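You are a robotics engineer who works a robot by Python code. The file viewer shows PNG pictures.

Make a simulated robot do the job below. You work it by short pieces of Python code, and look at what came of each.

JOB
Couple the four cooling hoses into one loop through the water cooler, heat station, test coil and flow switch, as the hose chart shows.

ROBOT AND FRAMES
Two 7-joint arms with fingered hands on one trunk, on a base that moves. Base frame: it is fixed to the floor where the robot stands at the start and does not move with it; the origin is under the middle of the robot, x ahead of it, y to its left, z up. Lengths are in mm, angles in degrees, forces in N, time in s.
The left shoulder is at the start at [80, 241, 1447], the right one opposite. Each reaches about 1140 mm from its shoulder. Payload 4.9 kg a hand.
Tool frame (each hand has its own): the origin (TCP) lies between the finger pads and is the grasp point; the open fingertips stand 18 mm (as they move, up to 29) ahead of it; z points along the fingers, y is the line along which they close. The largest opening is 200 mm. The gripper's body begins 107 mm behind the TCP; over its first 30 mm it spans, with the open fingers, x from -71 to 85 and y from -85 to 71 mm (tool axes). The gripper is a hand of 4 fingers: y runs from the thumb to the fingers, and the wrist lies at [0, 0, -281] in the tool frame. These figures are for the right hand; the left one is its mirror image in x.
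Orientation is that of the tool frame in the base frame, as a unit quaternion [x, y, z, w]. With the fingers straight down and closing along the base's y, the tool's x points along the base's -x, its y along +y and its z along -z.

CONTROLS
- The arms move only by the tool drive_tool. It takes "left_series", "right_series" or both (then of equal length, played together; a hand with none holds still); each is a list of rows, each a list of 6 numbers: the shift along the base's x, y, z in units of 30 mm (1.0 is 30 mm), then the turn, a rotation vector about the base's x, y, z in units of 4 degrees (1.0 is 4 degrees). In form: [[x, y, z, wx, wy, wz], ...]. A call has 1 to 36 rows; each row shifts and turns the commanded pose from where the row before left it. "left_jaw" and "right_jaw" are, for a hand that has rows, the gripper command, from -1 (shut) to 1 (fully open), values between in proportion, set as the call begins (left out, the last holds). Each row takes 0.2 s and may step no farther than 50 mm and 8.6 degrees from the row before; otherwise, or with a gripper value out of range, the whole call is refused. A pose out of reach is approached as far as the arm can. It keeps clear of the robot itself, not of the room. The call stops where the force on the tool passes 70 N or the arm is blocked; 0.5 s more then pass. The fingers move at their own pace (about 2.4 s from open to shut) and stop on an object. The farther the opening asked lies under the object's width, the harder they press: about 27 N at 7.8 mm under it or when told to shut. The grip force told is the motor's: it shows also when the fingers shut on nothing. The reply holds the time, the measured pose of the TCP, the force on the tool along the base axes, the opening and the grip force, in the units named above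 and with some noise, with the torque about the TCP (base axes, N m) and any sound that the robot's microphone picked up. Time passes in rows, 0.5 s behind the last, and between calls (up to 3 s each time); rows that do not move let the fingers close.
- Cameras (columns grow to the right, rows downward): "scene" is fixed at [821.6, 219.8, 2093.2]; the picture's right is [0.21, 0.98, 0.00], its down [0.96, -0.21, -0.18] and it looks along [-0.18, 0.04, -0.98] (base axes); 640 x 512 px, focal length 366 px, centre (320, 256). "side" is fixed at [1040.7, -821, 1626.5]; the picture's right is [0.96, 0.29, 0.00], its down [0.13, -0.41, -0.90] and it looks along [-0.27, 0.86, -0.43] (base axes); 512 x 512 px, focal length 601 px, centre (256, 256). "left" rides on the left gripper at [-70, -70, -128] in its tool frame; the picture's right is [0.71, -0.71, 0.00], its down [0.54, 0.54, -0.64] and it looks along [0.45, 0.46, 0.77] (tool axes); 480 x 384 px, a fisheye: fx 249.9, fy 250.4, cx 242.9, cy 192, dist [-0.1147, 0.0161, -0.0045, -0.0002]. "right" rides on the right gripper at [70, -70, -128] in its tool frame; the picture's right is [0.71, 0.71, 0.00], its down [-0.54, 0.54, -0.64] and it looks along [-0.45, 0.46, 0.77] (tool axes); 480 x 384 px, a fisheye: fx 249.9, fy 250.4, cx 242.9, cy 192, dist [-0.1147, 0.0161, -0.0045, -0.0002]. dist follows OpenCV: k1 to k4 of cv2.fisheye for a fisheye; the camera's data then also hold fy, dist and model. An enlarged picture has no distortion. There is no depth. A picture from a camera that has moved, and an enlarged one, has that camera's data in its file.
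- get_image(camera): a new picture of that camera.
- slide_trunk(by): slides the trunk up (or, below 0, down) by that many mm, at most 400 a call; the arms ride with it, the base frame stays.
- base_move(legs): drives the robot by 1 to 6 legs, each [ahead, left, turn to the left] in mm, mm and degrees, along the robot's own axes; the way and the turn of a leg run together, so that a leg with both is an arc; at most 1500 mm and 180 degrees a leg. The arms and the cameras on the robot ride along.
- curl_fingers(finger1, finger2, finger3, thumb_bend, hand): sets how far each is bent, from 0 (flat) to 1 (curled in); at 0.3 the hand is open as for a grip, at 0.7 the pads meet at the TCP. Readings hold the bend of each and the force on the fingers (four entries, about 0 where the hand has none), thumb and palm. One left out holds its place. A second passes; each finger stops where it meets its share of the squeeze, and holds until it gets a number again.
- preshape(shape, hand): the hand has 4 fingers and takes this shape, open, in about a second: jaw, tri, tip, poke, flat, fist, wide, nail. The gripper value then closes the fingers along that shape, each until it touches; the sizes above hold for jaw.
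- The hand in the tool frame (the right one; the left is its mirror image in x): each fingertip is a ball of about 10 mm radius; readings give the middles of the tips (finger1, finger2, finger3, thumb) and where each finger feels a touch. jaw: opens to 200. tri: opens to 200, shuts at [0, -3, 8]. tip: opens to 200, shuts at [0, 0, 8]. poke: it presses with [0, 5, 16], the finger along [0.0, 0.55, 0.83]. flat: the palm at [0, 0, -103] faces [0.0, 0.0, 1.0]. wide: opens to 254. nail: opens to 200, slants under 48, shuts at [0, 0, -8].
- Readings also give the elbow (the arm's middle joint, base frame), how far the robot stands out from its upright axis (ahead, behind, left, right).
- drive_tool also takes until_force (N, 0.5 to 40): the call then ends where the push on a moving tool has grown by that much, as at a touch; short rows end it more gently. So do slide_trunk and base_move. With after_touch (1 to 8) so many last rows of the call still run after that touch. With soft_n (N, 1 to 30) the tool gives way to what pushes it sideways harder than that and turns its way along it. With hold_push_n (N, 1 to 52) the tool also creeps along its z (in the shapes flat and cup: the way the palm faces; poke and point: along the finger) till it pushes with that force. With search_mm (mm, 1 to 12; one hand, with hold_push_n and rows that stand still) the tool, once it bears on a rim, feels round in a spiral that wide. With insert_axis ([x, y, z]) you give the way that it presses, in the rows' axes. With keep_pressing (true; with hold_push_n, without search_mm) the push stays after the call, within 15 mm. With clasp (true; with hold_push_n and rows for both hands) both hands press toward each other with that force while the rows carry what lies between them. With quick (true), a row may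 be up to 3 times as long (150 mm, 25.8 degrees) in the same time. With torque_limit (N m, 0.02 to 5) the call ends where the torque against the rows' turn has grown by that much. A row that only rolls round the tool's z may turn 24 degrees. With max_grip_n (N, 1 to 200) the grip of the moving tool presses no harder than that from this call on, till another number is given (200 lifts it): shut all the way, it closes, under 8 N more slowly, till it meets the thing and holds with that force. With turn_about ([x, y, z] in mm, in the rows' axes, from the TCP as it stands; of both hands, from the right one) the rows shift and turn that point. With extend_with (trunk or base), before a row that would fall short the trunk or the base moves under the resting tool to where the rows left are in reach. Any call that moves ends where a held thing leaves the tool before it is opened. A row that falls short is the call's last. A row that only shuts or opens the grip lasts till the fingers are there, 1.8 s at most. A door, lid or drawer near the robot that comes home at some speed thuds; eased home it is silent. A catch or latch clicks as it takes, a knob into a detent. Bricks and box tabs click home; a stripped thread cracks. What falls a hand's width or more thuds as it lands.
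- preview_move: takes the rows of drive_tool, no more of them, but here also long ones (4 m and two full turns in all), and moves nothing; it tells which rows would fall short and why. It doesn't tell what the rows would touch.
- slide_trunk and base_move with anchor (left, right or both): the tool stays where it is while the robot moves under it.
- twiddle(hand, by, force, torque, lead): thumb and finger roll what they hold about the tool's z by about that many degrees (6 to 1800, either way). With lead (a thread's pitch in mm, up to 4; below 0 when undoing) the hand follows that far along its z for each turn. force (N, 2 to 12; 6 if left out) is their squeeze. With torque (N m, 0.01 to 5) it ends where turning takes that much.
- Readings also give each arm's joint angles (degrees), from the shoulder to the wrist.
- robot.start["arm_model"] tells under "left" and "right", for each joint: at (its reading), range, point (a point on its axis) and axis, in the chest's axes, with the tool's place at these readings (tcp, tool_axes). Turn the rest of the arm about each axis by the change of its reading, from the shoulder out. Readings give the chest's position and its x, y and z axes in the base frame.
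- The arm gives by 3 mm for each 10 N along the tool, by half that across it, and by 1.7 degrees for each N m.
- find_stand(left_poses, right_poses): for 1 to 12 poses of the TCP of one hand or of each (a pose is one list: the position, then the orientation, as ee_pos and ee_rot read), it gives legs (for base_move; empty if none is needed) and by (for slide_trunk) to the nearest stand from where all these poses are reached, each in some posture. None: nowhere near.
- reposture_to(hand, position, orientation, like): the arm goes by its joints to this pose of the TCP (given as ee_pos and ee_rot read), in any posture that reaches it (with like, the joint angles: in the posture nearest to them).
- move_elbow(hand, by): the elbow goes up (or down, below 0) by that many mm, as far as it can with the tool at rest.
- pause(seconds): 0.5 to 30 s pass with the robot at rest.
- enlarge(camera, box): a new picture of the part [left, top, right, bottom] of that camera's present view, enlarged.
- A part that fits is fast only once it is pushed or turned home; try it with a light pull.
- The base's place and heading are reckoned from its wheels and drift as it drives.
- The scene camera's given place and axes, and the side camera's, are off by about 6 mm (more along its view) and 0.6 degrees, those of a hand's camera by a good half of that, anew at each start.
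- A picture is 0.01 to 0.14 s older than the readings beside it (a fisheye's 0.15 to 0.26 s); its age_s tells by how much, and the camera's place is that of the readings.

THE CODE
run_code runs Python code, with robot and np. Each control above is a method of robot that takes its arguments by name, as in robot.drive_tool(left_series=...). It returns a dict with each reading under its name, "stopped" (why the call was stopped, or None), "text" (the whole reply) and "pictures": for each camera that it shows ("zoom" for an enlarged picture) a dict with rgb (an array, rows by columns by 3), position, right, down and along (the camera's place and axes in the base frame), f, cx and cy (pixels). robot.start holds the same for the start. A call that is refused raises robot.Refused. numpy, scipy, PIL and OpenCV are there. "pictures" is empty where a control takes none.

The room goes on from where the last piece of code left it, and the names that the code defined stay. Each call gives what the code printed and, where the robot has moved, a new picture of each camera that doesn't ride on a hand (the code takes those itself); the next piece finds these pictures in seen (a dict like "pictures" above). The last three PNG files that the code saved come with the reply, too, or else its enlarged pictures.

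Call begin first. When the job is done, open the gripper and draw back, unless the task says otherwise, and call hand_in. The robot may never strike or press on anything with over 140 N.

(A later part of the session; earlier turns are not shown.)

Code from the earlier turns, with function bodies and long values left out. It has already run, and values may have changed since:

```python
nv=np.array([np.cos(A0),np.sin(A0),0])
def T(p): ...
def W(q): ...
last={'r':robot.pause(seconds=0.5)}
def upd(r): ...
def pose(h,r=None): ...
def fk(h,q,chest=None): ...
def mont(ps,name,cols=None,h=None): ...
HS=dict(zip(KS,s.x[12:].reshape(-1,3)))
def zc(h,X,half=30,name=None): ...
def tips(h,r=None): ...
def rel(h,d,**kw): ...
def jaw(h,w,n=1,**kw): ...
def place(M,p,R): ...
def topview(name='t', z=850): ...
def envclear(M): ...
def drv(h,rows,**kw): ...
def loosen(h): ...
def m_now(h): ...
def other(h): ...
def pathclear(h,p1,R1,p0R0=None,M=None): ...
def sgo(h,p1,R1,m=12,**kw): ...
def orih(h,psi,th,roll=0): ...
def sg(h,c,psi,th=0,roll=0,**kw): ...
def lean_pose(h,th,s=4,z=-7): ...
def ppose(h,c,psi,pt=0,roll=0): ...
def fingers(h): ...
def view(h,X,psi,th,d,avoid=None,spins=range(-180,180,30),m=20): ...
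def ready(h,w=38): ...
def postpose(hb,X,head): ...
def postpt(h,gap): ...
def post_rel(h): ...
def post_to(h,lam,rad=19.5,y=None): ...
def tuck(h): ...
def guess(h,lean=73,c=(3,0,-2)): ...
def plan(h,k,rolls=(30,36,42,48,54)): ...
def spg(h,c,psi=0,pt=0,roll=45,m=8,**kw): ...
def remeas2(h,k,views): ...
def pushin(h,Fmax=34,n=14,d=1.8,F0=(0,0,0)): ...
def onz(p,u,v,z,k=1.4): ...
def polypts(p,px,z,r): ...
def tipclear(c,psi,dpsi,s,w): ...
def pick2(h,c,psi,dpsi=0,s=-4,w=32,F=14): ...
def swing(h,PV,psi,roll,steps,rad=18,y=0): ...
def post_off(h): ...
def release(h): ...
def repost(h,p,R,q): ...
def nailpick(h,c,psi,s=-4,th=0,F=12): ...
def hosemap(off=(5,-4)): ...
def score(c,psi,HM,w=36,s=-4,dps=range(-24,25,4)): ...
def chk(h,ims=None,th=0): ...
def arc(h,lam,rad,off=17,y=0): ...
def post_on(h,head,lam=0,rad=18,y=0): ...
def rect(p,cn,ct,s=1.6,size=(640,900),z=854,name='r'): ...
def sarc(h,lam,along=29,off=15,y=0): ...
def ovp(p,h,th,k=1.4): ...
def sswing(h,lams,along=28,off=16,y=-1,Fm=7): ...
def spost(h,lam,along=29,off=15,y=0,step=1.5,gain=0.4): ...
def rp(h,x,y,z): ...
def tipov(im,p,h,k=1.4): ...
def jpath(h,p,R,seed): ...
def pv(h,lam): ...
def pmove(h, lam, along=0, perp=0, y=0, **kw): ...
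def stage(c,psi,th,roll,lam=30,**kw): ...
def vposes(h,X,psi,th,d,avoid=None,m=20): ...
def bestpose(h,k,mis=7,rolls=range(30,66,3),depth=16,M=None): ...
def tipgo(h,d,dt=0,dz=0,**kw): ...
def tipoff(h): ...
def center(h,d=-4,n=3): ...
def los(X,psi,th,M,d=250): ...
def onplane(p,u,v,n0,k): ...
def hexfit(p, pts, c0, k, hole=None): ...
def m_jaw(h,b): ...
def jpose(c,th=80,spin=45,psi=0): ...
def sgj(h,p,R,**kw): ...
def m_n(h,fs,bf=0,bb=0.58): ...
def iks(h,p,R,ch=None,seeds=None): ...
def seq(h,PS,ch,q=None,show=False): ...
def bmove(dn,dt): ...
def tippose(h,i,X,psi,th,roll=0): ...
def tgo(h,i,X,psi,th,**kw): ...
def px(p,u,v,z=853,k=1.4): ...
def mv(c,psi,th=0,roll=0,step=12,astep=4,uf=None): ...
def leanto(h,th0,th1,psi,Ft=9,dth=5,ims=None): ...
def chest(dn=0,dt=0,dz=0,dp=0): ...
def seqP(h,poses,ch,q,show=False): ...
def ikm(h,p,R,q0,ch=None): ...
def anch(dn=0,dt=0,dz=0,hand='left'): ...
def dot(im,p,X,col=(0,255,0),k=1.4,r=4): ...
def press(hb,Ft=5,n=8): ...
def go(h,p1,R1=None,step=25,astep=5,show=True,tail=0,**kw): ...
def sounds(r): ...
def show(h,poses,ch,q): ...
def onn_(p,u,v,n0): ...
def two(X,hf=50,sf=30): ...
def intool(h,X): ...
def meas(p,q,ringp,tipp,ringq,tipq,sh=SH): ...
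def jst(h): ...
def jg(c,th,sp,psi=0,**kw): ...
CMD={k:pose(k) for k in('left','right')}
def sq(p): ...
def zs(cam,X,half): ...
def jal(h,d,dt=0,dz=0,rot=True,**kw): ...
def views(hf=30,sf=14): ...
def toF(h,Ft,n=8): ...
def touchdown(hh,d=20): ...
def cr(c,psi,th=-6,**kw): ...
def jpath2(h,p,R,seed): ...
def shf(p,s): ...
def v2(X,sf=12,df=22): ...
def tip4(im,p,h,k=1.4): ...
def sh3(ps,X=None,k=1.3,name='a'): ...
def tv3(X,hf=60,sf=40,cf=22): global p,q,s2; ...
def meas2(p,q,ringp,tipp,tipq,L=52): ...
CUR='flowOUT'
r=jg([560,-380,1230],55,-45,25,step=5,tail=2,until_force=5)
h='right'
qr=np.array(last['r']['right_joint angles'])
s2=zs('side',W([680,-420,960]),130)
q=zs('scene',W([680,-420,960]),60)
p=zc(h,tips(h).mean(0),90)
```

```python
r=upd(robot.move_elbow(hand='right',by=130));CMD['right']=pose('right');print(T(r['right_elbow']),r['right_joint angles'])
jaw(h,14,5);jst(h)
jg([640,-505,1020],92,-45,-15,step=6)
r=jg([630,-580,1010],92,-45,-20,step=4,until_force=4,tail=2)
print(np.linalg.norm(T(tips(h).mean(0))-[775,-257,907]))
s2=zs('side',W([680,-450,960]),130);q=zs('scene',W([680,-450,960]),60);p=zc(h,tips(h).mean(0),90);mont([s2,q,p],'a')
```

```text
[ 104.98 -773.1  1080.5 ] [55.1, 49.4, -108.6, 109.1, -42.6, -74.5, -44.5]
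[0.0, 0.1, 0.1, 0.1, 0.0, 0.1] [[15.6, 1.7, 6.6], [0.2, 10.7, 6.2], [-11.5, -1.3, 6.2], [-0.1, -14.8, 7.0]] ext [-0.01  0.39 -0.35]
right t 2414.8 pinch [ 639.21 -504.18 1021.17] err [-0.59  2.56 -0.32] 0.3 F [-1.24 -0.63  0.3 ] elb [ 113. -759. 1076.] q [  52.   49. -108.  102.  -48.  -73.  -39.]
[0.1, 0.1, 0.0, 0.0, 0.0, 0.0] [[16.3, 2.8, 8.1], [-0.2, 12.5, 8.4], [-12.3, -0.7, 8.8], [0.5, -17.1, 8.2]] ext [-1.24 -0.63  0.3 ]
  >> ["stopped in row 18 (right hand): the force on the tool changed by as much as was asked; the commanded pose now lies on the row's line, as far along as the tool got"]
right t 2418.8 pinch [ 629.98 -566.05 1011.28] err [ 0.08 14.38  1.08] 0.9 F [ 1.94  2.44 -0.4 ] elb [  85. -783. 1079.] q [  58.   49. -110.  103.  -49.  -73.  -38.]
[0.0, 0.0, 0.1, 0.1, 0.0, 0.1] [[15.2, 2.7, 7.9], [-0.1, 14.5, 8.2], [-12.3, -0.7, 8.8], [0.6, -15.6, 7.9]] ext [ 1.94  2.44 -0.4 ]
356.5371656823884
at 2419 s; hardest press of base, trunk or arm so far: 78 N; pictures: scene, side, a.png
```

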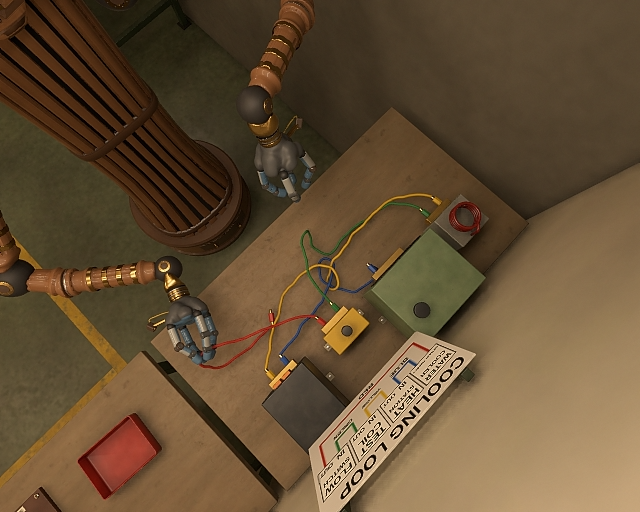

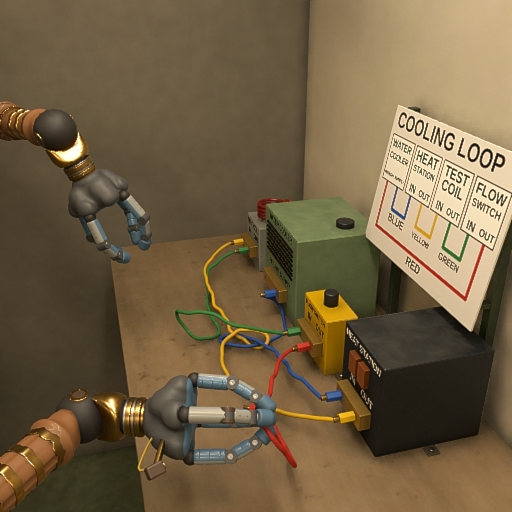

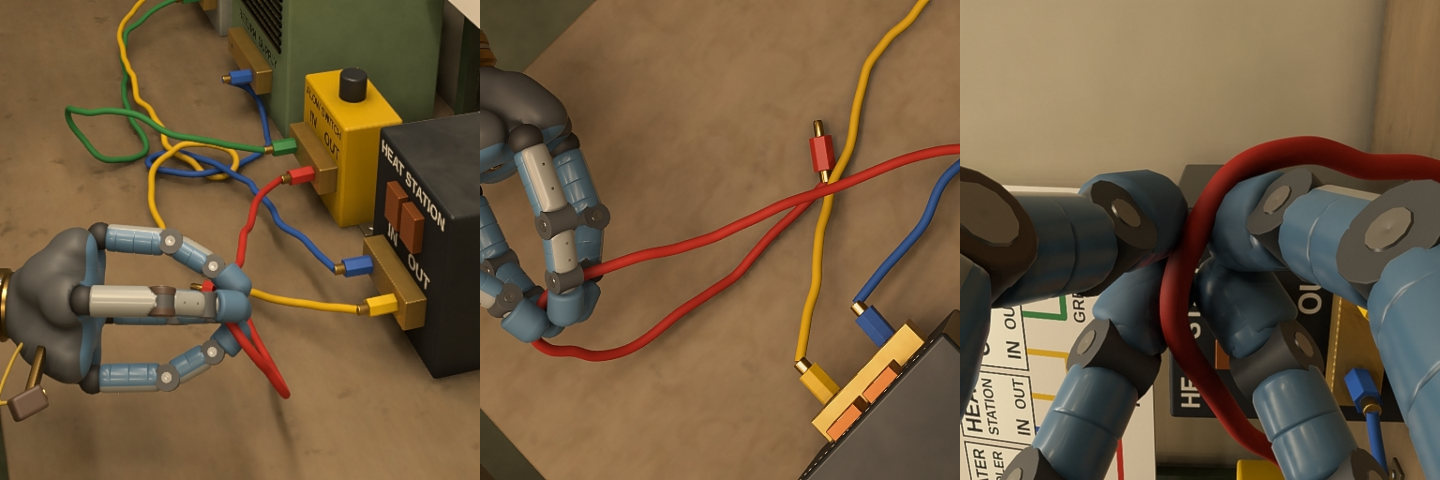

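```python
def dF():
    upd(robot.pause(seconds=0.6));r=last['r'];F=T(r[h+'_mean force']);d=np.linalg.norm(T(tips(h).mean(0))-[775,-257,907]);print('dist',round(d,1),'F',F,np.linalg.norm(F).round(1),r[h+'_finger forces']);return np.linalg.norm(F)
CMD[h]=pose(h)
for i in range(8):
    rel(h,[0,-6,-1],step=3,show=False)
    if dF()>7.5:break
s2=zs('side',W([680,-450,960]),130);q=zs('scene',W([680,-450,960]),60);p=zc(h,tips(h).mean(0),90);mont([s2,q,p],'a')
```

```text
dist 362.6 F [ 1.57  4.57 -0.02] 4.8 [0.0, 0.1, 0.0, 0.1, 0.0, 0.0]
dist 365.1 F [2.36 5.86 0.07] 6.3 [0.1, 0.0, 0.0, 0.0, 0.0, 0.0]
dist 368.7 F [ 2.83  6.7  -2.22] 7.6 [0.0, 0.1, 0.1, 0.0, 0.0, 0.0]
at 2424 s; hardest press of base, trunk or arm so far: 78 N; pictures: scene, side, a.png
```

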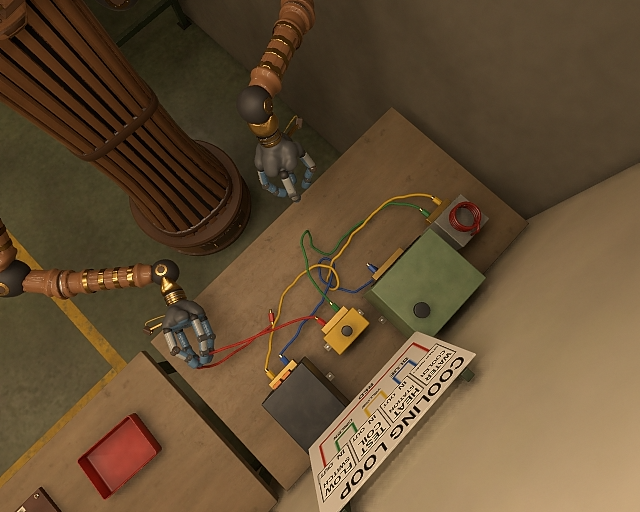

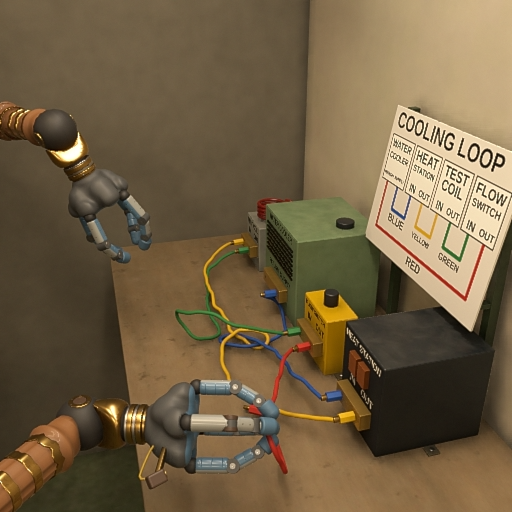

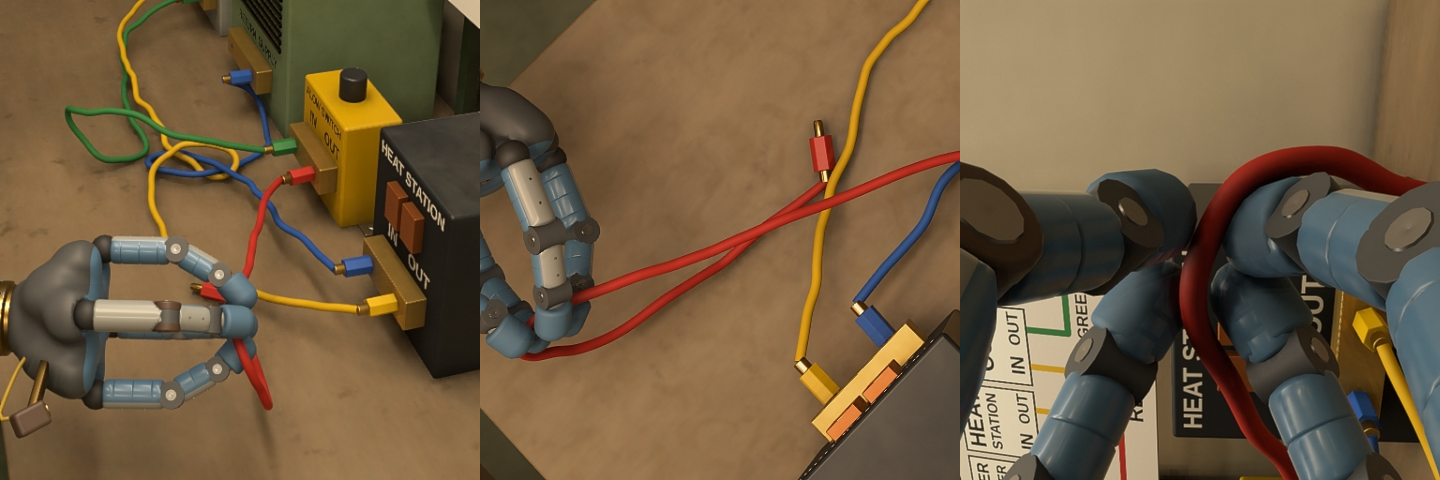

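```python
jg([640,-530,1005],95,-45,-10,step=6)
jaw(h,22,4)
jg([660,-490,1000],98,-45,5,step=6,tail=2)
p=zc(h,tips(h).mean(0),90);q=zs('scene',tips(h).mean(0),30);s2=zs('side',tips(h).mean(0),70);mont([p,q,s2],'a')
qr=np.array(last['r']['right_joint angles'])
for ps_1,th_,sp in((60,80,-135),(75,80,-135),(45,80,-135),(60,90,-150),(60,70,-120)):
    print(ps_1,th_,sp)
    P=[jpose(W([640,-430,1080]),85,-70,20),jpose(W([630,-370,1140]),th_,-100,(20+ps_1)/2),jpose(W([620,-310,1190]),th_,sp,ps_1)]
    q_=qr
    for p_,R_ in P:
        q_,e=ikm('right',p_,R_,q_);print('  ',q_.round(),round(e,1),T(fk('right',q_)[2][3]).round())
```

```text
right t 2426.2 pinch [ 639.99 -531.09 1005.56] err [ 0.3  -0.51  0.6 ] 0.6 F [-0.32 -0.86  0.7 ] elb [  91. -784. 1084.] q [  58.   50. -112.  100.  -54.  -66.  -32.]
[0.1, 0.0, 0.0, 0.0, 0.0, 0.1] [[17.2, -1.0, 9.3], [0.1, 16.6, 7.9], [-16.3, 0.8, 7.4], [0.7, -17.4, 7.7]] ext [-0.32 -0.86  0.7 ]
  >> ['stopped in row 7 (right hand): the held thing left the tool; the commanded pose is now the measured one']
right t 2429.5 pinch [ 653.63 -507.31 1004.74] err [ -6.58 -16.28   4.61] 6.2 F [-0.67  0.08  0.6 ] elb [  99. -798. 1100.] q [  57.   53. -114.   98.  -60.  -57.  -23.]
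[0.0, 0.0, 0.1, 0.0, 0.0, 0.0] [[20.4, -0.1, 7.7], [-0.1, 20.8, 7.5], [-20.9, 0.0, 7.9], [0.0, -21.4, 8.9]] ext [-0.67  0.08  0.6 ]
60 80 -135
   [  54.   76. -117.  111.  -37.  -44.  -47.] 0.0 [ 160. -853. 1257.]
   [  51.   91. -117.  110.  -45.  -24.  -58.] 0.0 [ 189. -851. 1373.]
   [ 52.  75. -94. 101. -54.  14. -98.] 0.0 [ 176. -840. 1260.]
75 80 -135
   [  54.   76. -117.  111.  -37.  -44.  -47.] 0.0 [ 160. -853. 1257.]
   [  56.   81. -107.  105.  -55.   -5.  -58.] 0.0 [ 158. -867. 1296.]
   [  47.   67.  -82.   87.  -46.   42. -114.] 0.0 [ 193. -800. 1212.]
45 80 -135
   [  54.   76. -117.  111.  -37.  -44.  -47.] 0.0 [ 160. -853. 1257.]
   [  49.   92. -118.  114.  -31.  -35.  -68.] 0.0 [ 201. -840. 1380.]
   [  46.   96. -114.  112.  -40.  -23.  -92.] 0.0 [ 213. -826. 1414.]
60 90 -150
   [  54.   76. -117.  111.  -37.  -44.  -47.] 0.0 [ 160. -853. 1257.]
   [  53.   83. -116.  107.  -65.  -28.  -47.] 0.0 [ 175. -855. 1306.]
   [  45.   93. -119.   99. -107.  -30.  -46.] 0.0 [ 220. -820. 1389.]
60 70 -120
   [  54.   76. -117.  111.  -37.  -44.  -47.] 0.0 [ 160. -853. 1257.]
   [  49.   99. -116.  111.  -20.  -19.  -73.] 0.0 [ 200. -838. 1430.]
   [  48.   94. -105.  102.  -32.    9.  -90.] 0.0 [ 207. -833. 1398.]
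at 2430 s; hardest press of base, trunk or arm so far: 78 N; pictures: scene, side, a.png
```

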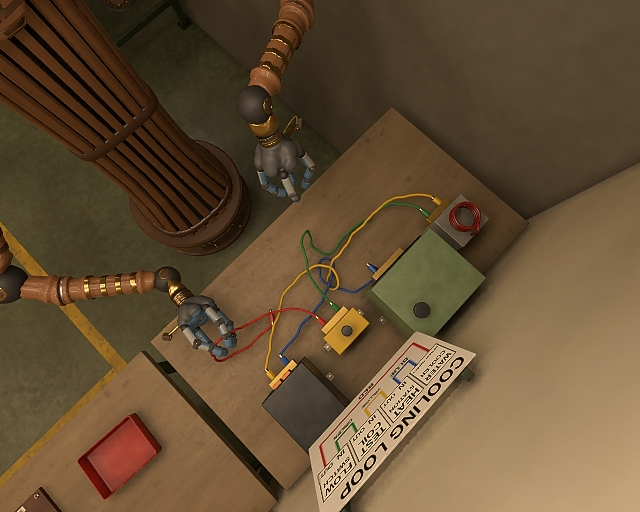

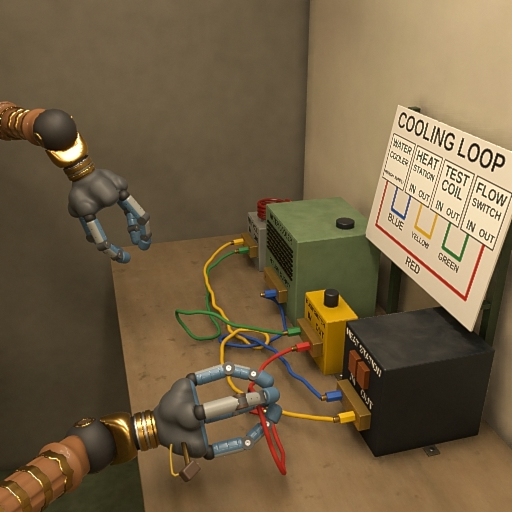

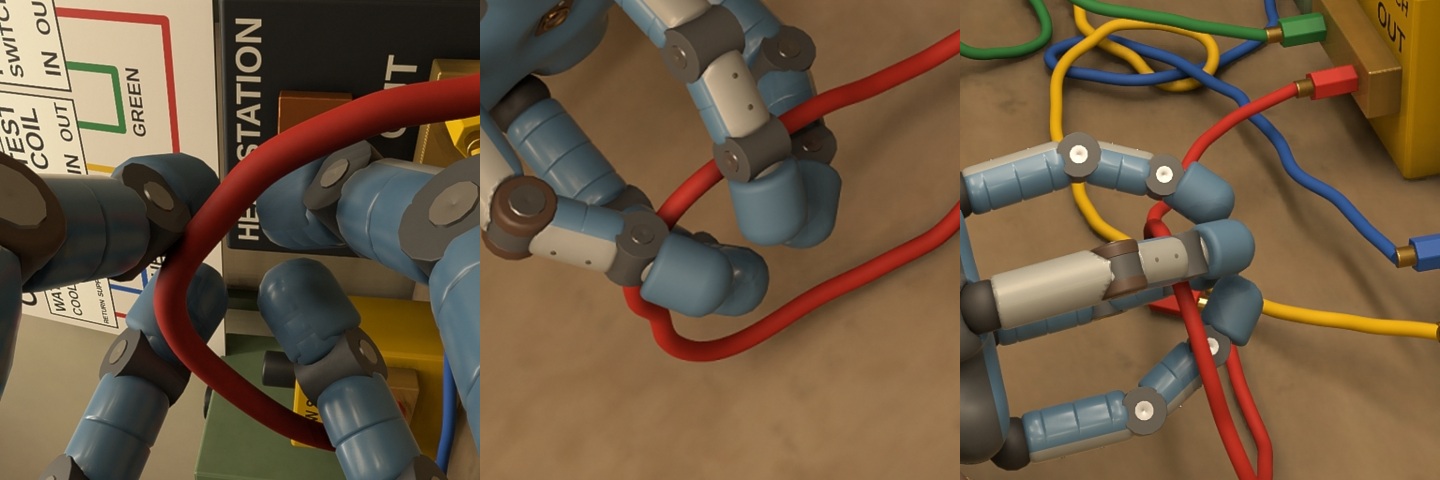

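```python
drv(h,[[0]*6]*7,right_jaw=-1,max_grip_n=10);jst(h);CMD[h]=pose(h)
for c_,th_,sp,ps_1 in(([640,-430,1080],90,-70,20),([630,-370,1140],88,-100,35),([620,-320,1190],85,-135,48)):
    r=jg(c_,th_,sp,ps_1,step=8,astep=3,until_force=4)
    if r['stopped']:break
dF()
s2=zs('side',W([680,-320,1050]),130);q=zs('scene',W([680,-320,1000]),60);p=zc(h,tips(h).mean(0),120);mont([s2,q,p],'a')
```

```text
[0.0, 0.0, 0.0, 0.1, 0.0, 0.0] [[8.4, -0.4, 12.9], [0.3, 11.7, 12.5], [-10.0, -0.5, 13.1], [0.6, -11.4, 10.5]] ext [-0.38 -0.35  0.45]
right t 2436.8 pinch [ 641.88 -427.35 1078.52] err [-1.52  1.76 -1.1 ] 0.5 F [ 0.31 -0.44  0.2 ] elb [ 152. -850. 1233.] q [  55.   74. -118.  110.  -46.  -45.  -43.]
[0.1, 0.1, 0.0, 0.1, 0.0, 0.0] [[8.4, -0.4, 12.9], [0.3, 11.7, 12.5], [-10.0, -0.5, 13.1], [0.6, -11.4, 10.5]] ext [ 0.31 -0.44  0.2 ]
right t 2440.7 pinch [ 631.5  -365.94 1137.29] err [-1.54  2.19 -1.58] 0.2 F [ 0.82  1.26 -0.9 ] elb [ 201. -841. 1354.] q [  49.   89. -121.  112.  -50.  -39.  -55.]
[0.0, 0.1, 0.0, 0.0, 0.0, 0.0] [[8.4, -0.4, 12.9], [0.3, 11.7, 12.5], [-9.1, 0.2, 13.2], [-0.3, -9.7, 10.7]] ext [ 0.82  1.26 -0.9 ]
right t 2444.3 pinch [ 622.35 -317.09 1187.44] err [-0.56  0.81 -1.5 ] 0.4 F [ 0.57  0.7  -3.  ] elb [ 220. -813. 1453.] q [  44.  102. -123.  111.  -64.  -32.  -67.]
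[0.0, 0.0, 0.1, 0.0, 0.0, 0.1] [[8.4, -0.4, 12.9], [0.3, 11.7, 12.5], [-9.1, 0.2, 13.2], [-0.3, -9.7, 10.7]] ext [ 0.57  0.7  -3.  ]
dist 326.6 F [ 0.79  0.17 -1.93] 2.1 [0.0, 0.1, 0.0, 0.0, 0.1, 0.0]
at 2446 s; hardest press of base, trunk or arm so far: 78 N; pictures: scene, side, a.png
```

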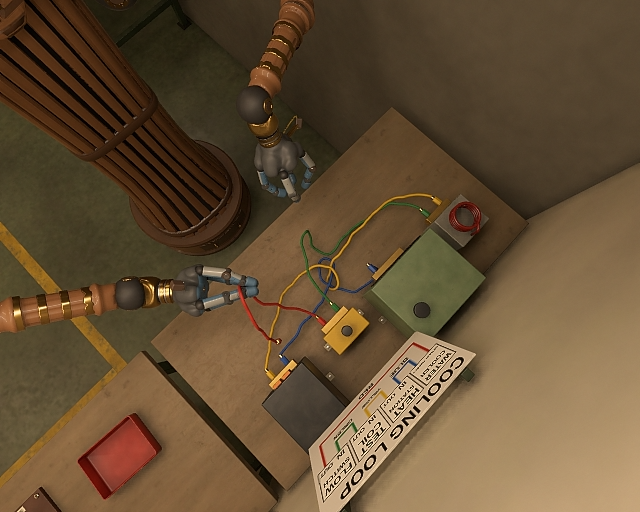

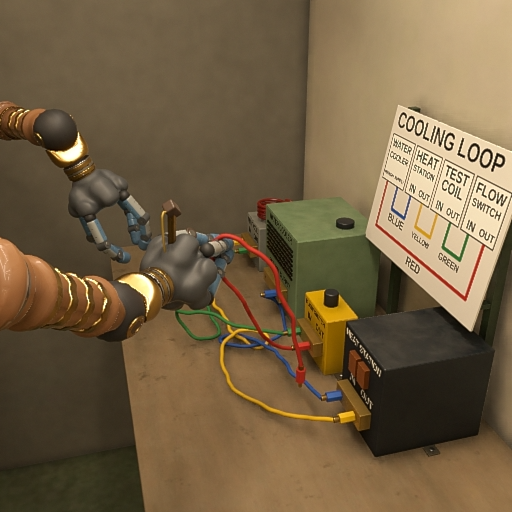

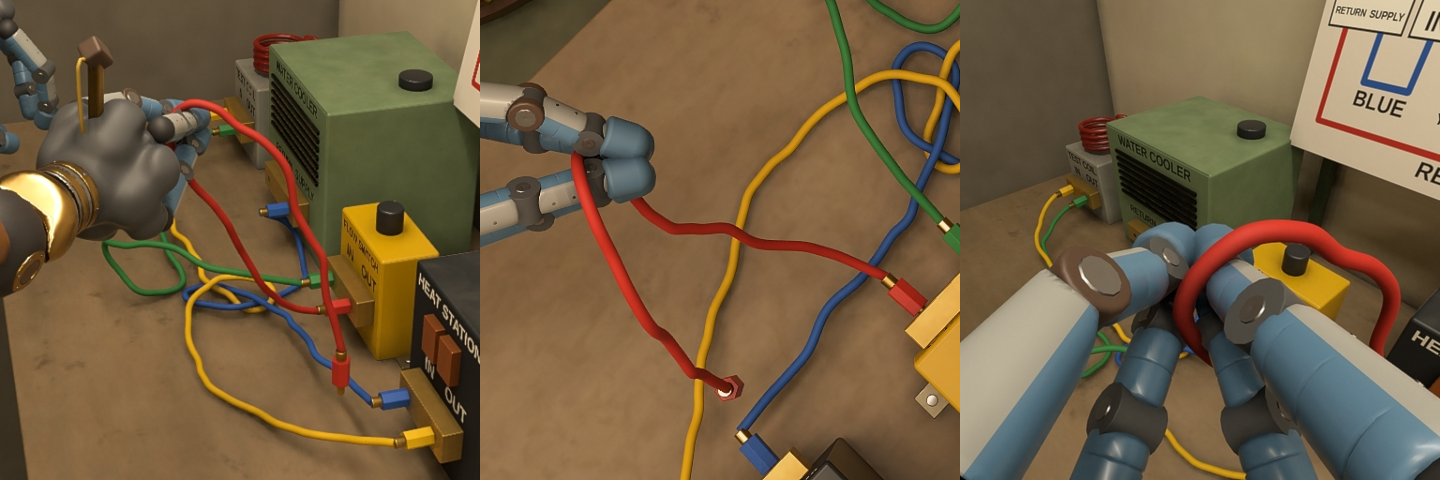

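```python
qr=np.array(last['r']['right_joint angles'])
PP=(([630,-400,1150],88,-130,15),([635,-450,1110],90,-110,0),([640,-490,1060],95,-75,-15),([645,-510,1025],100,-45,-28))
show('right',[jpose(W(c_),a1,a2,a3) for c_,a1,a2,a3 in PP+(([600,-600,1025],100,-45,-28),)],chest(),qr)
for c_,th_,sp,ps_1 in PP:
    r=jg(c_,th_,sp,ps_1,step=8,astep=3,until_force=5)
    if r['stopped']:break
    if T(r['right_elbow'])[2]<1080:
        r=upd(robot.move_elbow(hand='right',by=80));CMD['right']=pose('right');print('elbow',T(r['right_elbow']))
dF()
s2=zs('side',W([660,-480,950]),130);q=zs('scene',W([660,-480,950]),60);p=zc(h,tips(h).mean(0),120);mont([s2,q,p],'a')
```

```text
[ 622. -402. 1150.] [  40.   97. -127.  118.  -27.  -68.  -92.] 0.0 [ 246. -789. 1410.]
[ 627. -450. 1110.] [  42.   84. -123.  114.  -27.  -79.  -83.] 0.0 [ 234. -795. 1310.]
[ 632. -488. 1059.] [  42.   66. -117.  103.  -37.  -88.  -57.] 0.0 [ 203. -769. 1184.]
[ 638. -506. 1024.] [  37.   54. -110.   90.  -47.  -94.  -30.] 0.0 [ 190. -711. 1112.]
[ 593. -596. 1024.] [  51.   58. -119.  100.  -48.  -93.  -27.] 0.0 [ 139. -790. 1128.]
right t 2452.8 pinch [ 632.12 -398.08 1146.66] err [-1.38  1.12 -3.08] 0.3 F [-0.11  0.19 -0.8 ] elb [ 247. -787. 1413.] q [  40.   98. -127.  119.  -27.  -68.  -91.]
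[0.0, 0.1, 0.0, 0.1, 0.1, 0.0] [[8.4, -0.4, 12.9], [0.4, 10.0, 12.5], [-9.1, 0.2, 13.2], [-0.3, -9.7, 10.7]] ext [-0.11  0.19 -0.8 ]
right t 2455.8 pinch [ 639.17 -448.41 1107.65] err [ 0.57  1.67 -2.2 ] 0.3 F [-0.28  0.3  -1.1 ] elb [ 233. -797. 1311.] q [  42.   84. -123.  115.  -26.  -80.  -83.]
[0.1, 0.0, 0.0, 0.0, 0.0, 0.1] [[8.4, -0.4, 12.9], [0.4, 10.0, 12.5], [-9.1, 0.2, 13.2], [-0.3, -9.7, 10.7]] ext [-0.28  0.3  -1.1 ]
right t 2459.0 pinch [ 640.92 -488.75 1059.37] err [-2.56  2.19 -0.7 ] 0.5 F [-0.48  0.91 -0.3 ] elb [ 200. -770. 1178.] q [  43.   66. -117.  105.  -38.  -88.  -58.]
[0.0, 0.0, 0.0, 0.0, 0.0, 0.0] [[8.4, -0.4, 12.9], [0.4, 10.0, 12.5], [-10.1, -1.2, 13.2], [-0.3, -9.7, 10.7]] ext [-0.48  0.91 -0.3 ]
right t 2461.9 pinch [ 646.9  -511.26 1023.52] err [-1.11  1.34 -2.21] 0.3 F [-0.22 -0.34  0.3 ] elb [ 180. -710. 1099.] q [  38.   53. -108.   91.  -49.  -93.  -32.]
[0.0, 0.1, 0.0, 0.0, 0.1, 0.0] [[8.4, -0.4, 12.9], [0.4, 10.0, 12.5], [-10.1, -1.2, 13.2], [0.7, -11.4, 11.4]] ext [-0.22 -0.34  0.3 ]
dist 307.4 F [-0.37 -0.03 -0.01] 0.4 [0.0, 0.0, 0.0, 0.0, 0.1, 0.0]
at 2463 s; hardest press of base, trunk or arm so far: 78 N; pictures: scene, side, a.png
```

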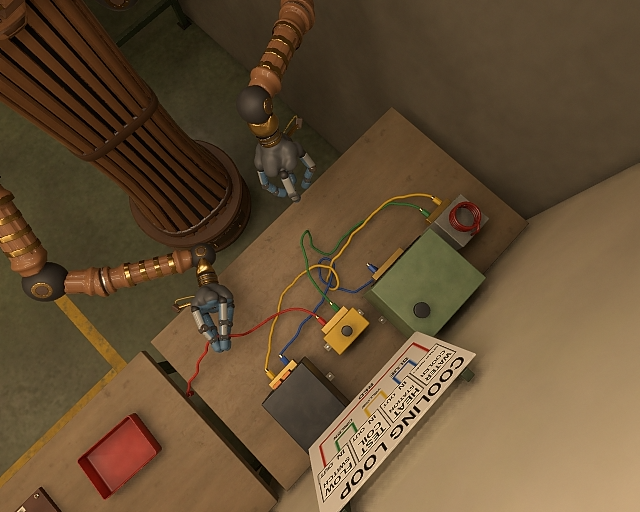

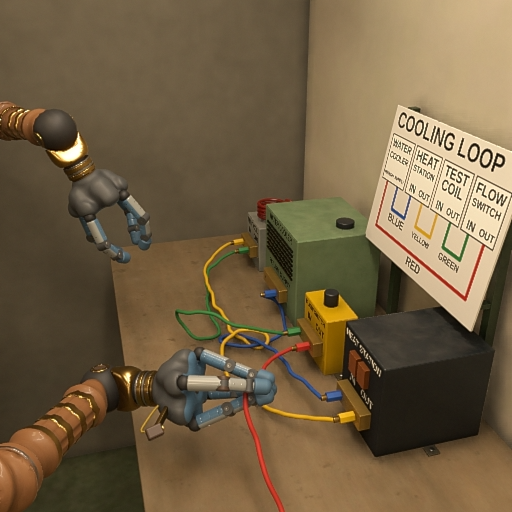

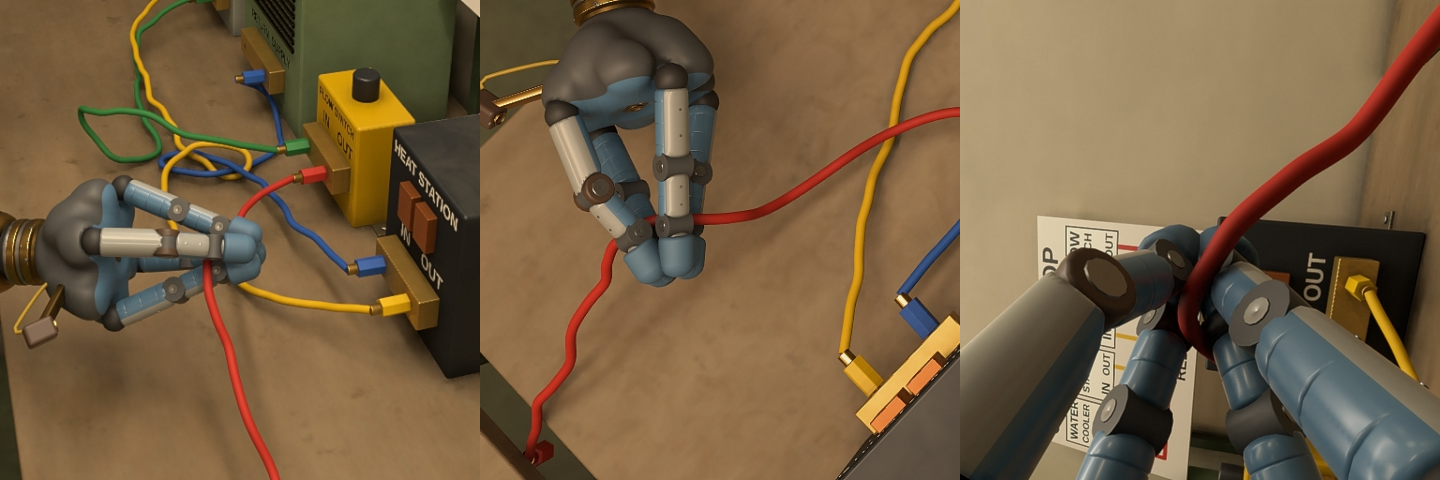

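```python
q0=zs('scene',W([590,-700,850]),16)
r=jg([625,-560,1060],100,-45,-28,step=5,until_force=4);dF()
if not r['stopped']:
    r=jg([605,-600,1095],100,-45,-28,step=4,until_force=4);dF()
q=zs('scene',W([630,-580,950]),60);p=zc(h,tips(h).mean(0),120);mont([q0,q,p],'a')
```

```text
>> ["stopped in row 12 (right hand): the force on the tool changed by as much as was asked; the commanded pose now lies on the row's line, as far along as the tool got"]
right t 2469.4 pinch [ 628.74 -546.57 1049.72] err [  0.79  15.39 -10.41] 0.3 F [ 2.41  2.61 -1.3 ] elb [ 162. -754. 1117.] q [  45.   55. -111.   99.  -48.  -93.  -34.]
[0.1, 0.0, 0.0, 0.0, 0.0, 0.0] [[8.4, -0.4, 12.9], [0.4, 10.0, 12.5], [-9.7, 0.0, 12.7], [0.7, -9.9, 10.5]] ext [ 2.41  2.61 -1.3 ]
dist 354.1 F [ 1.24  2.57 -1.55] 3.2 [0.0, 0.0, 0.0, 0.0, 0.0, 0.0]
at 2471 s; hardest press of base, trunk or arm so far: 78 N; pictures: scene, side, a.png
```

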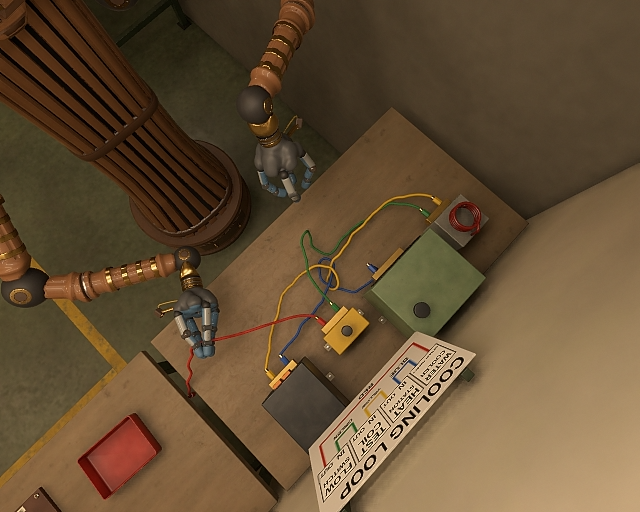

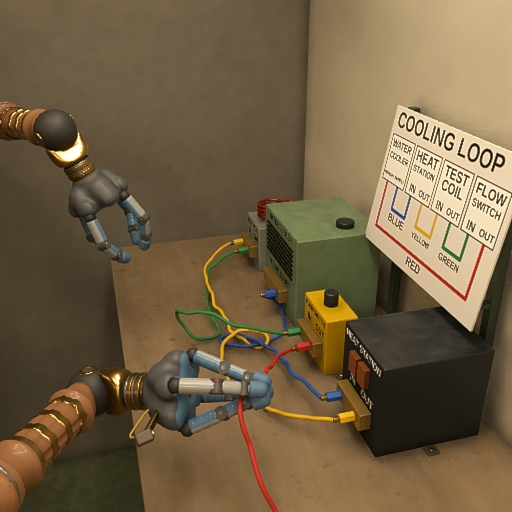

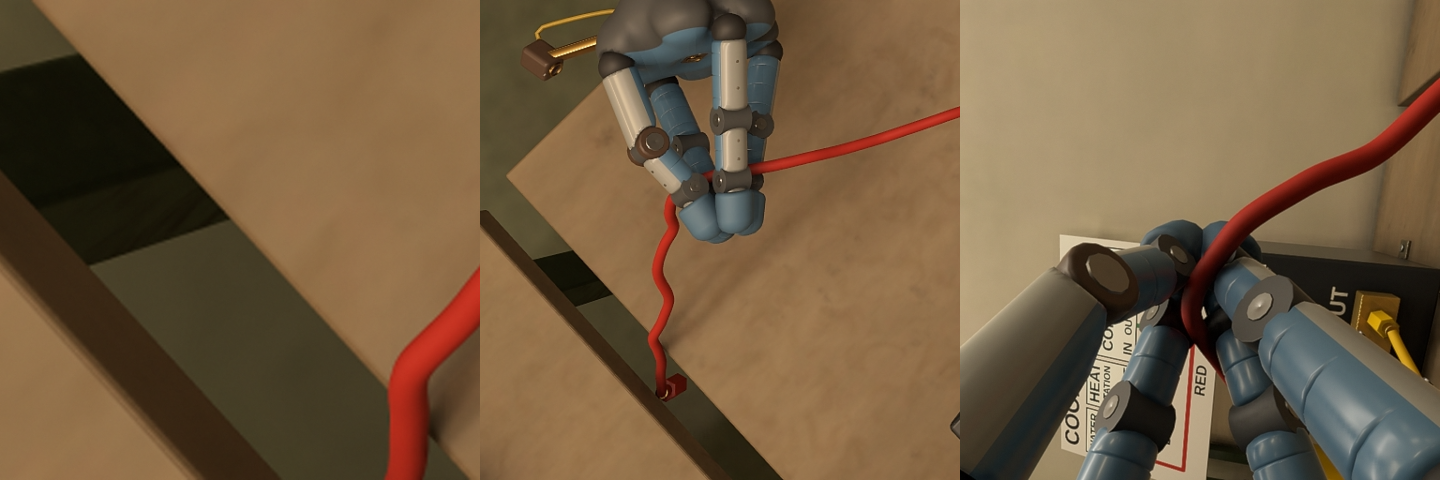

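```python
jg([636,-530,1040],104,-45,-32,step=5)
jaw(h,36,6)
jg([650,-540,1055],104,-45,-32,step=5);CMD[h]=pose(h)
p0=zc(h,tips(h).mean(0),120)
r=jg([630,-590,1080],104,-45,-32,step=4,until_force=4);dF()
q=zs('scene',W([630,-580,950]),60);p=zc(h,tips(h).mean(0),120);mont([p0,q,p],'a')
```

```text
right t 2473.8 pinch [ 640.42 -533.31 1042.08] err [ 1.65 -1.14  1.64] 0.1 F [-0.14 -0.03  0.6 ] elb [ 177. -715. 1101.] q [  39.   53. -108.   90.  -52.  -97.  -32.]
[0.0, 0.0, 0.1, 0.0, 0.0, 0.2] [[8.4, -0.4, 12.9], [0.4, 10.0, 12.5], [-9.7, 0.0, 12.7], [0.7, -9.9, 10.5]] ext [-0.14 -0.03  0.6 ]
right t 2478.0 pinch [ 652.17 -539.51 1057.07] err [2.29 0.18 1.84] 0.1 F [ 0.18  1.56 -1.4 ] elb [ 183. -718. 1111.] q [  39.   54. -107.   90.  -51.  -95.  -32.]
[0.1, 0.1, 0.0, 0.0, 0.0, 0.0] [[28.2, 0.6, 8.0], [-0.5, 28.1, 7.7], [-26.6, -0.8, 8.8], [-0.2, -28.2, 7.9]] ext [ 0.18  1.56 -1.4 ]
  >> ["stopped in row 6 (right hand): the force on the tool changed by as much as was asked; the commanded pose now lies on the row's line, as far along as the tool got"]
right t 2479.7 pinch [ 645.07 -550.13 1060.33] err [ 15.84  39.71 -19.96] 0.2 F [ 1.83  4.29 -3.1 ] elb [ 176. -729. 1110.] q [  41.   54. -108.   92.  -51.  -95.  -33.]
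[0.0, 0.0, 0.0, 0.0, 0.1, 0.0] [[27.5, 1.7, 7.3], [-0.1, 27.2, 6.8], [-26.6, -0.8, 8.8], [-0.2, -28.2, 7.9]] ext [ 1.83  4.29 -3.1 ]
dist 355.1 F [ 1.78  4.25 -2.81] 5.4 [0.1, 0.0, 0.0, 0.0, 0.1, 0.0]
at 2481 s; hardest press of base, trunk or arm so far: 78 N; pictures: scene, side, a.png
```

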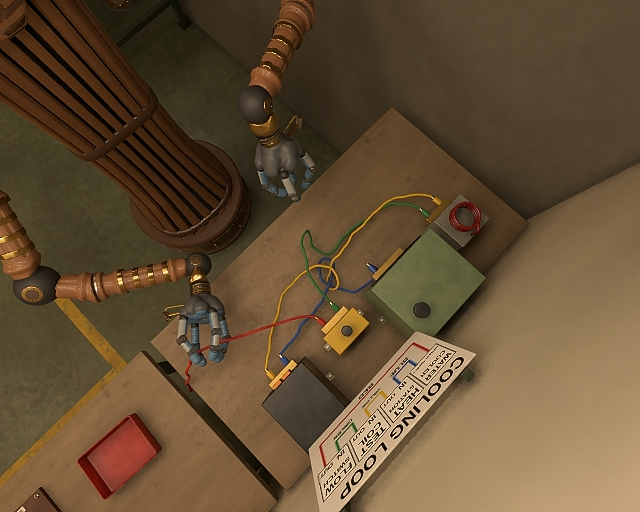

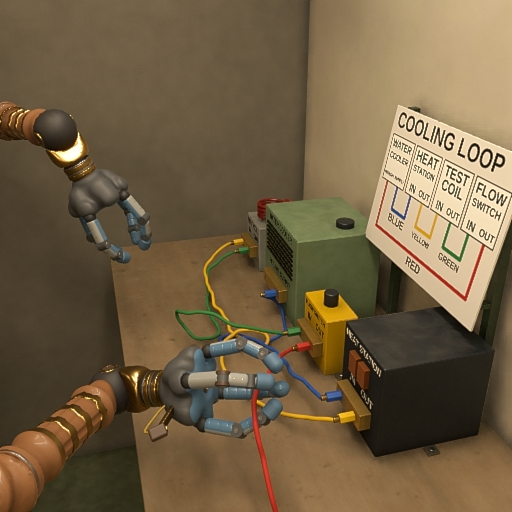

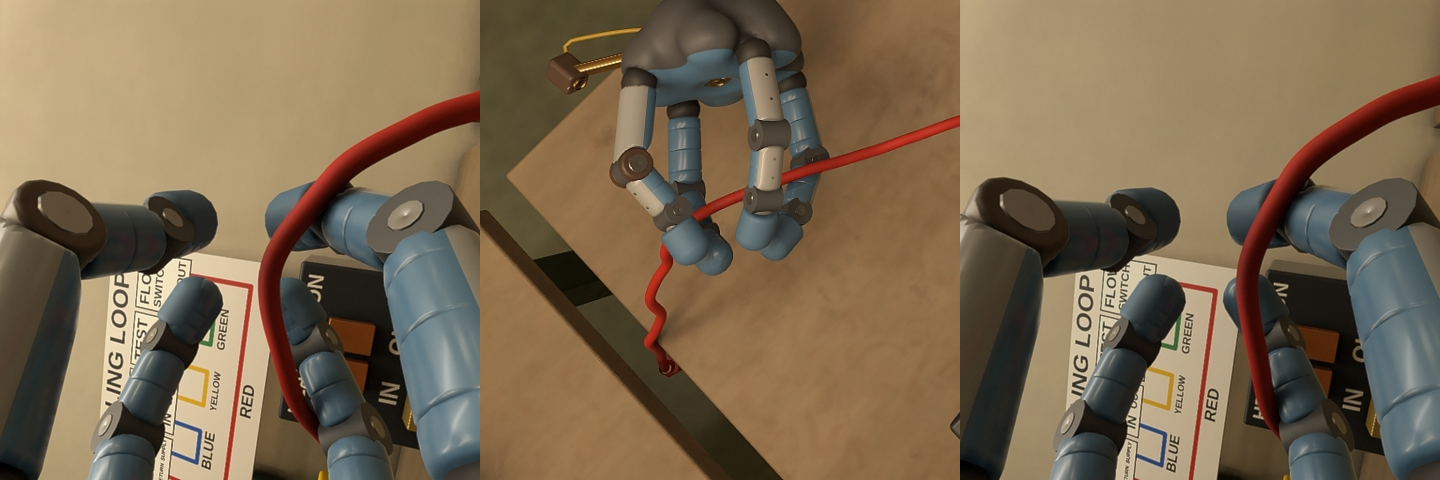

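```python
jg([650,-520,1045],104,-45,-32,step=6)
drv(h,[[0]*6]*8,right_jaw=-0.96,max_grip_n=8);jst(h);CMD[h]=pose(h)
for c_,th_,sp,ps_1 in(([660,-500,1000],80,-45,-24),([665,-510,940],56,-45,-20),([665,-530,898],46,-45,-18)):
    print(envclear(place(m_jaw(h,0.67),*jpose(W(c_),th_,sp,ps_1))))
    r=jg(c_,th_,sp,ps_1,step=8,astep=3,until_force=5)
    if r['stopped']:break
dF()
q=zs('scene',W([650,-590,880]),50);p=zc(h,tips(h).mean(0),120);mont([q,p],'a')
```

```text
right t 2483.0 pinch [ 649.51 -523.05 1044.86] err [-0.46 -3.12  0.44] 0.2 F [-0.1  -1.25  0.3 ] elb [ 184. -699. 1102.] q [  37.   53. -106.   88.  -51.  -96.  -32.]
[0.0, 0.1, 0.0, 0.1, 0.0, 0.0] [[28.5, 0.2, 8.1], [0.5, 27.9, 8.3], [-26.6, -0.8, 8.8], [0.2, -27.1, 7.3]] ext [-0.1  -1.25  0.3 ]
[0.0, 0.0, 0.0, 0.1, 0.1, 0.0] [[12.3, -0.4, 9.1], [-0.7, 12.0, 8.5], [-13.3, 0.4, 8.7], [-0.4, -12.0, 8.8]] ext [-0.21 -0.17 -0.6 ]
[('table', 105.6), ('sw', 152.2), ('b1', 158.7)]
right t 2488.2 pinch [ 660.61 -499.4  1001.49] err [0.61 0.32 1.31] 0.6 F [-0.58 -0.34 -0.4 ] elb [ 170. -729. 1102.] q [  42.   53. -102.  100.  -29.  -84.  -43.]
[0.1, 0.0, 0.1, 0.1, 0.0, 0.0] [[13.1, -0.9, 8.2], [-0.7, 12.0, 8.5], [-13.3, 0.4, 8.7], [0.2, -12.0, 7.2]] ext [-0.58 -0.34 -0.4 ]
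[('table', 67.2), ('b1', 135.6), ('sw', 143.9)]
right t 2491.3 pinch [ 665.72 -510.54  941.24] err [ 0.67 -0.76  1.03] 0.4 F [-0.3  -0.28  1.  ] elb [ 168. -752. 1124.] q [ 44.  55. -95.  99.  -0. -78. -54.]
[0.2, 0.1, 0.0, 0.0, 0.1, 0.1] [[12.6, -0.2, 8.5], [-0.7, 12.0, 8.5], [-13.3, 0.4, 8.7], [0.2, -12.0, 7.2]] ext [-0.3  -0.28  1.  ]
[('table', 26.8), ('b1', 131.5), ('sw', 148.5)]
right t 2493.6 pinch [ 665.71 -531.03  899.49] err [ 0.61 -1.23  1.24] 0.5 F [0.25 0.2  0.3 ] elb [ 169. -759. 1126.] q [ 46.  56. -94.  95.  11. -74. -61.]
[0.0, 0.1, 0.1, 0.0, 0.0, 0.1] [[12.6, -0.2, 8.5], [-0.7, 12.0, 8.5], [-13.3, 0.4, 8.7], [0.2, -12.0, 7.2]] ext [0.25 0.2  0.3 ]
dist 295.2 F [-0.04  0.3   0.04] 0.3 [0.0, 0.0, 0.0, 0.1, 0.0, 0.1]
at 2494 s; hardest press of base, trunk or arm so far: 78 N; pictures: scene, side, a.png
```

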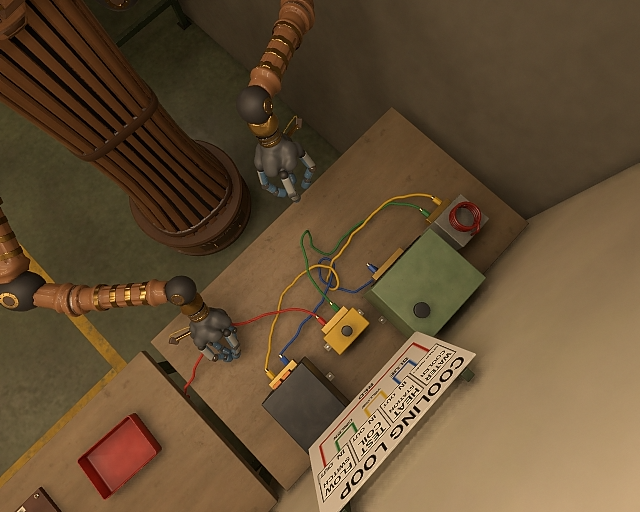

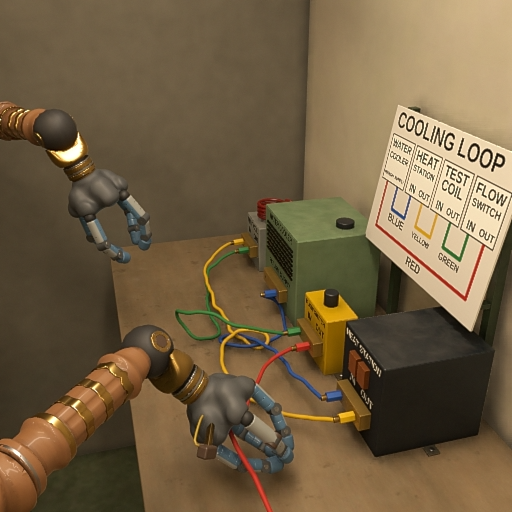

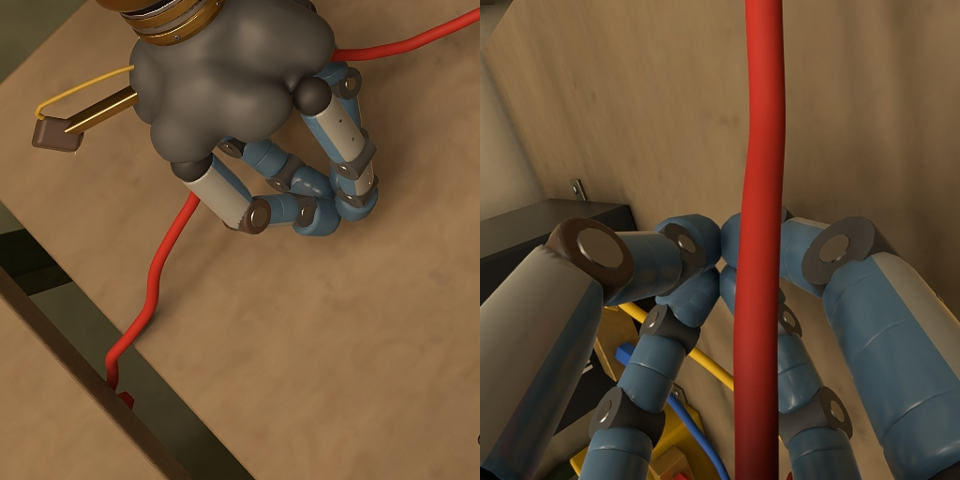

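```python
r=jg([660,-600,888],46,-45,-14,step=5,until_force=3);dF()
if not r['stopped']:
    r=jg([655,-650,886],46,-45,-10,step=5,until_force=3);dF()
q=zs('scene',W([650,-620,880]),50);p=zc(h,tips(h).mean(0),150);mont([q,p],'a')
```

```text
right t 2497.6 pinch [ 660.24 -600.8   888.15] err [ 0.19 -1.06 -0.06] 0.7 F [ 0.03  0.22 -0.3 ] elb [ 126. -803. 1132.] q [ 55.  57. -97.  96.  15. -64. -68.]
[0.0, 0.0, 0.1, 0.0, 0.0, 0.1] [[12.6, -0.2, 8.5], [-0.7, 12.0, 8.5], [-13.3, 0.4, 8.7], [0.2, -12.0, 7.2]] ext [ 0.03  0.22 -0.3 ]
dist 363.1 F [0.19 0.29 0.08] 0.4 [0.0, 0.1, 0.0, 0.0, 0.1, 0.0]
right t 2501.2 pinch [ 654.39 -650.94  886.82] err [ 0.08 -1.07  0.54] 0.2 F [ 0.11  0.17 -0.8 ] elb [ 103. -838. 1146.] q [ 61.  59. -99.  96.  19. -57. -74.]
[0.0, 0.0, 0.0, 0.1, 0.0, 0.0] [[12.4, -0.3, 7.9], [0.2, 12.4, 7.4], [-13.3, 0.4, 8.7], [0.2, -12.0, 7.2]] ext [ 0.11  0.17 -0.8 ]
dist 412.2 F [ 0.33  0.57 -0.42] 0.8 [0.1, 0.0, 0.0, 0.0, 0.1, 0.0]
at 2502 s; hardest press of base, trunk or arm so far: 78 N; pictures: scene, side, a.png
```

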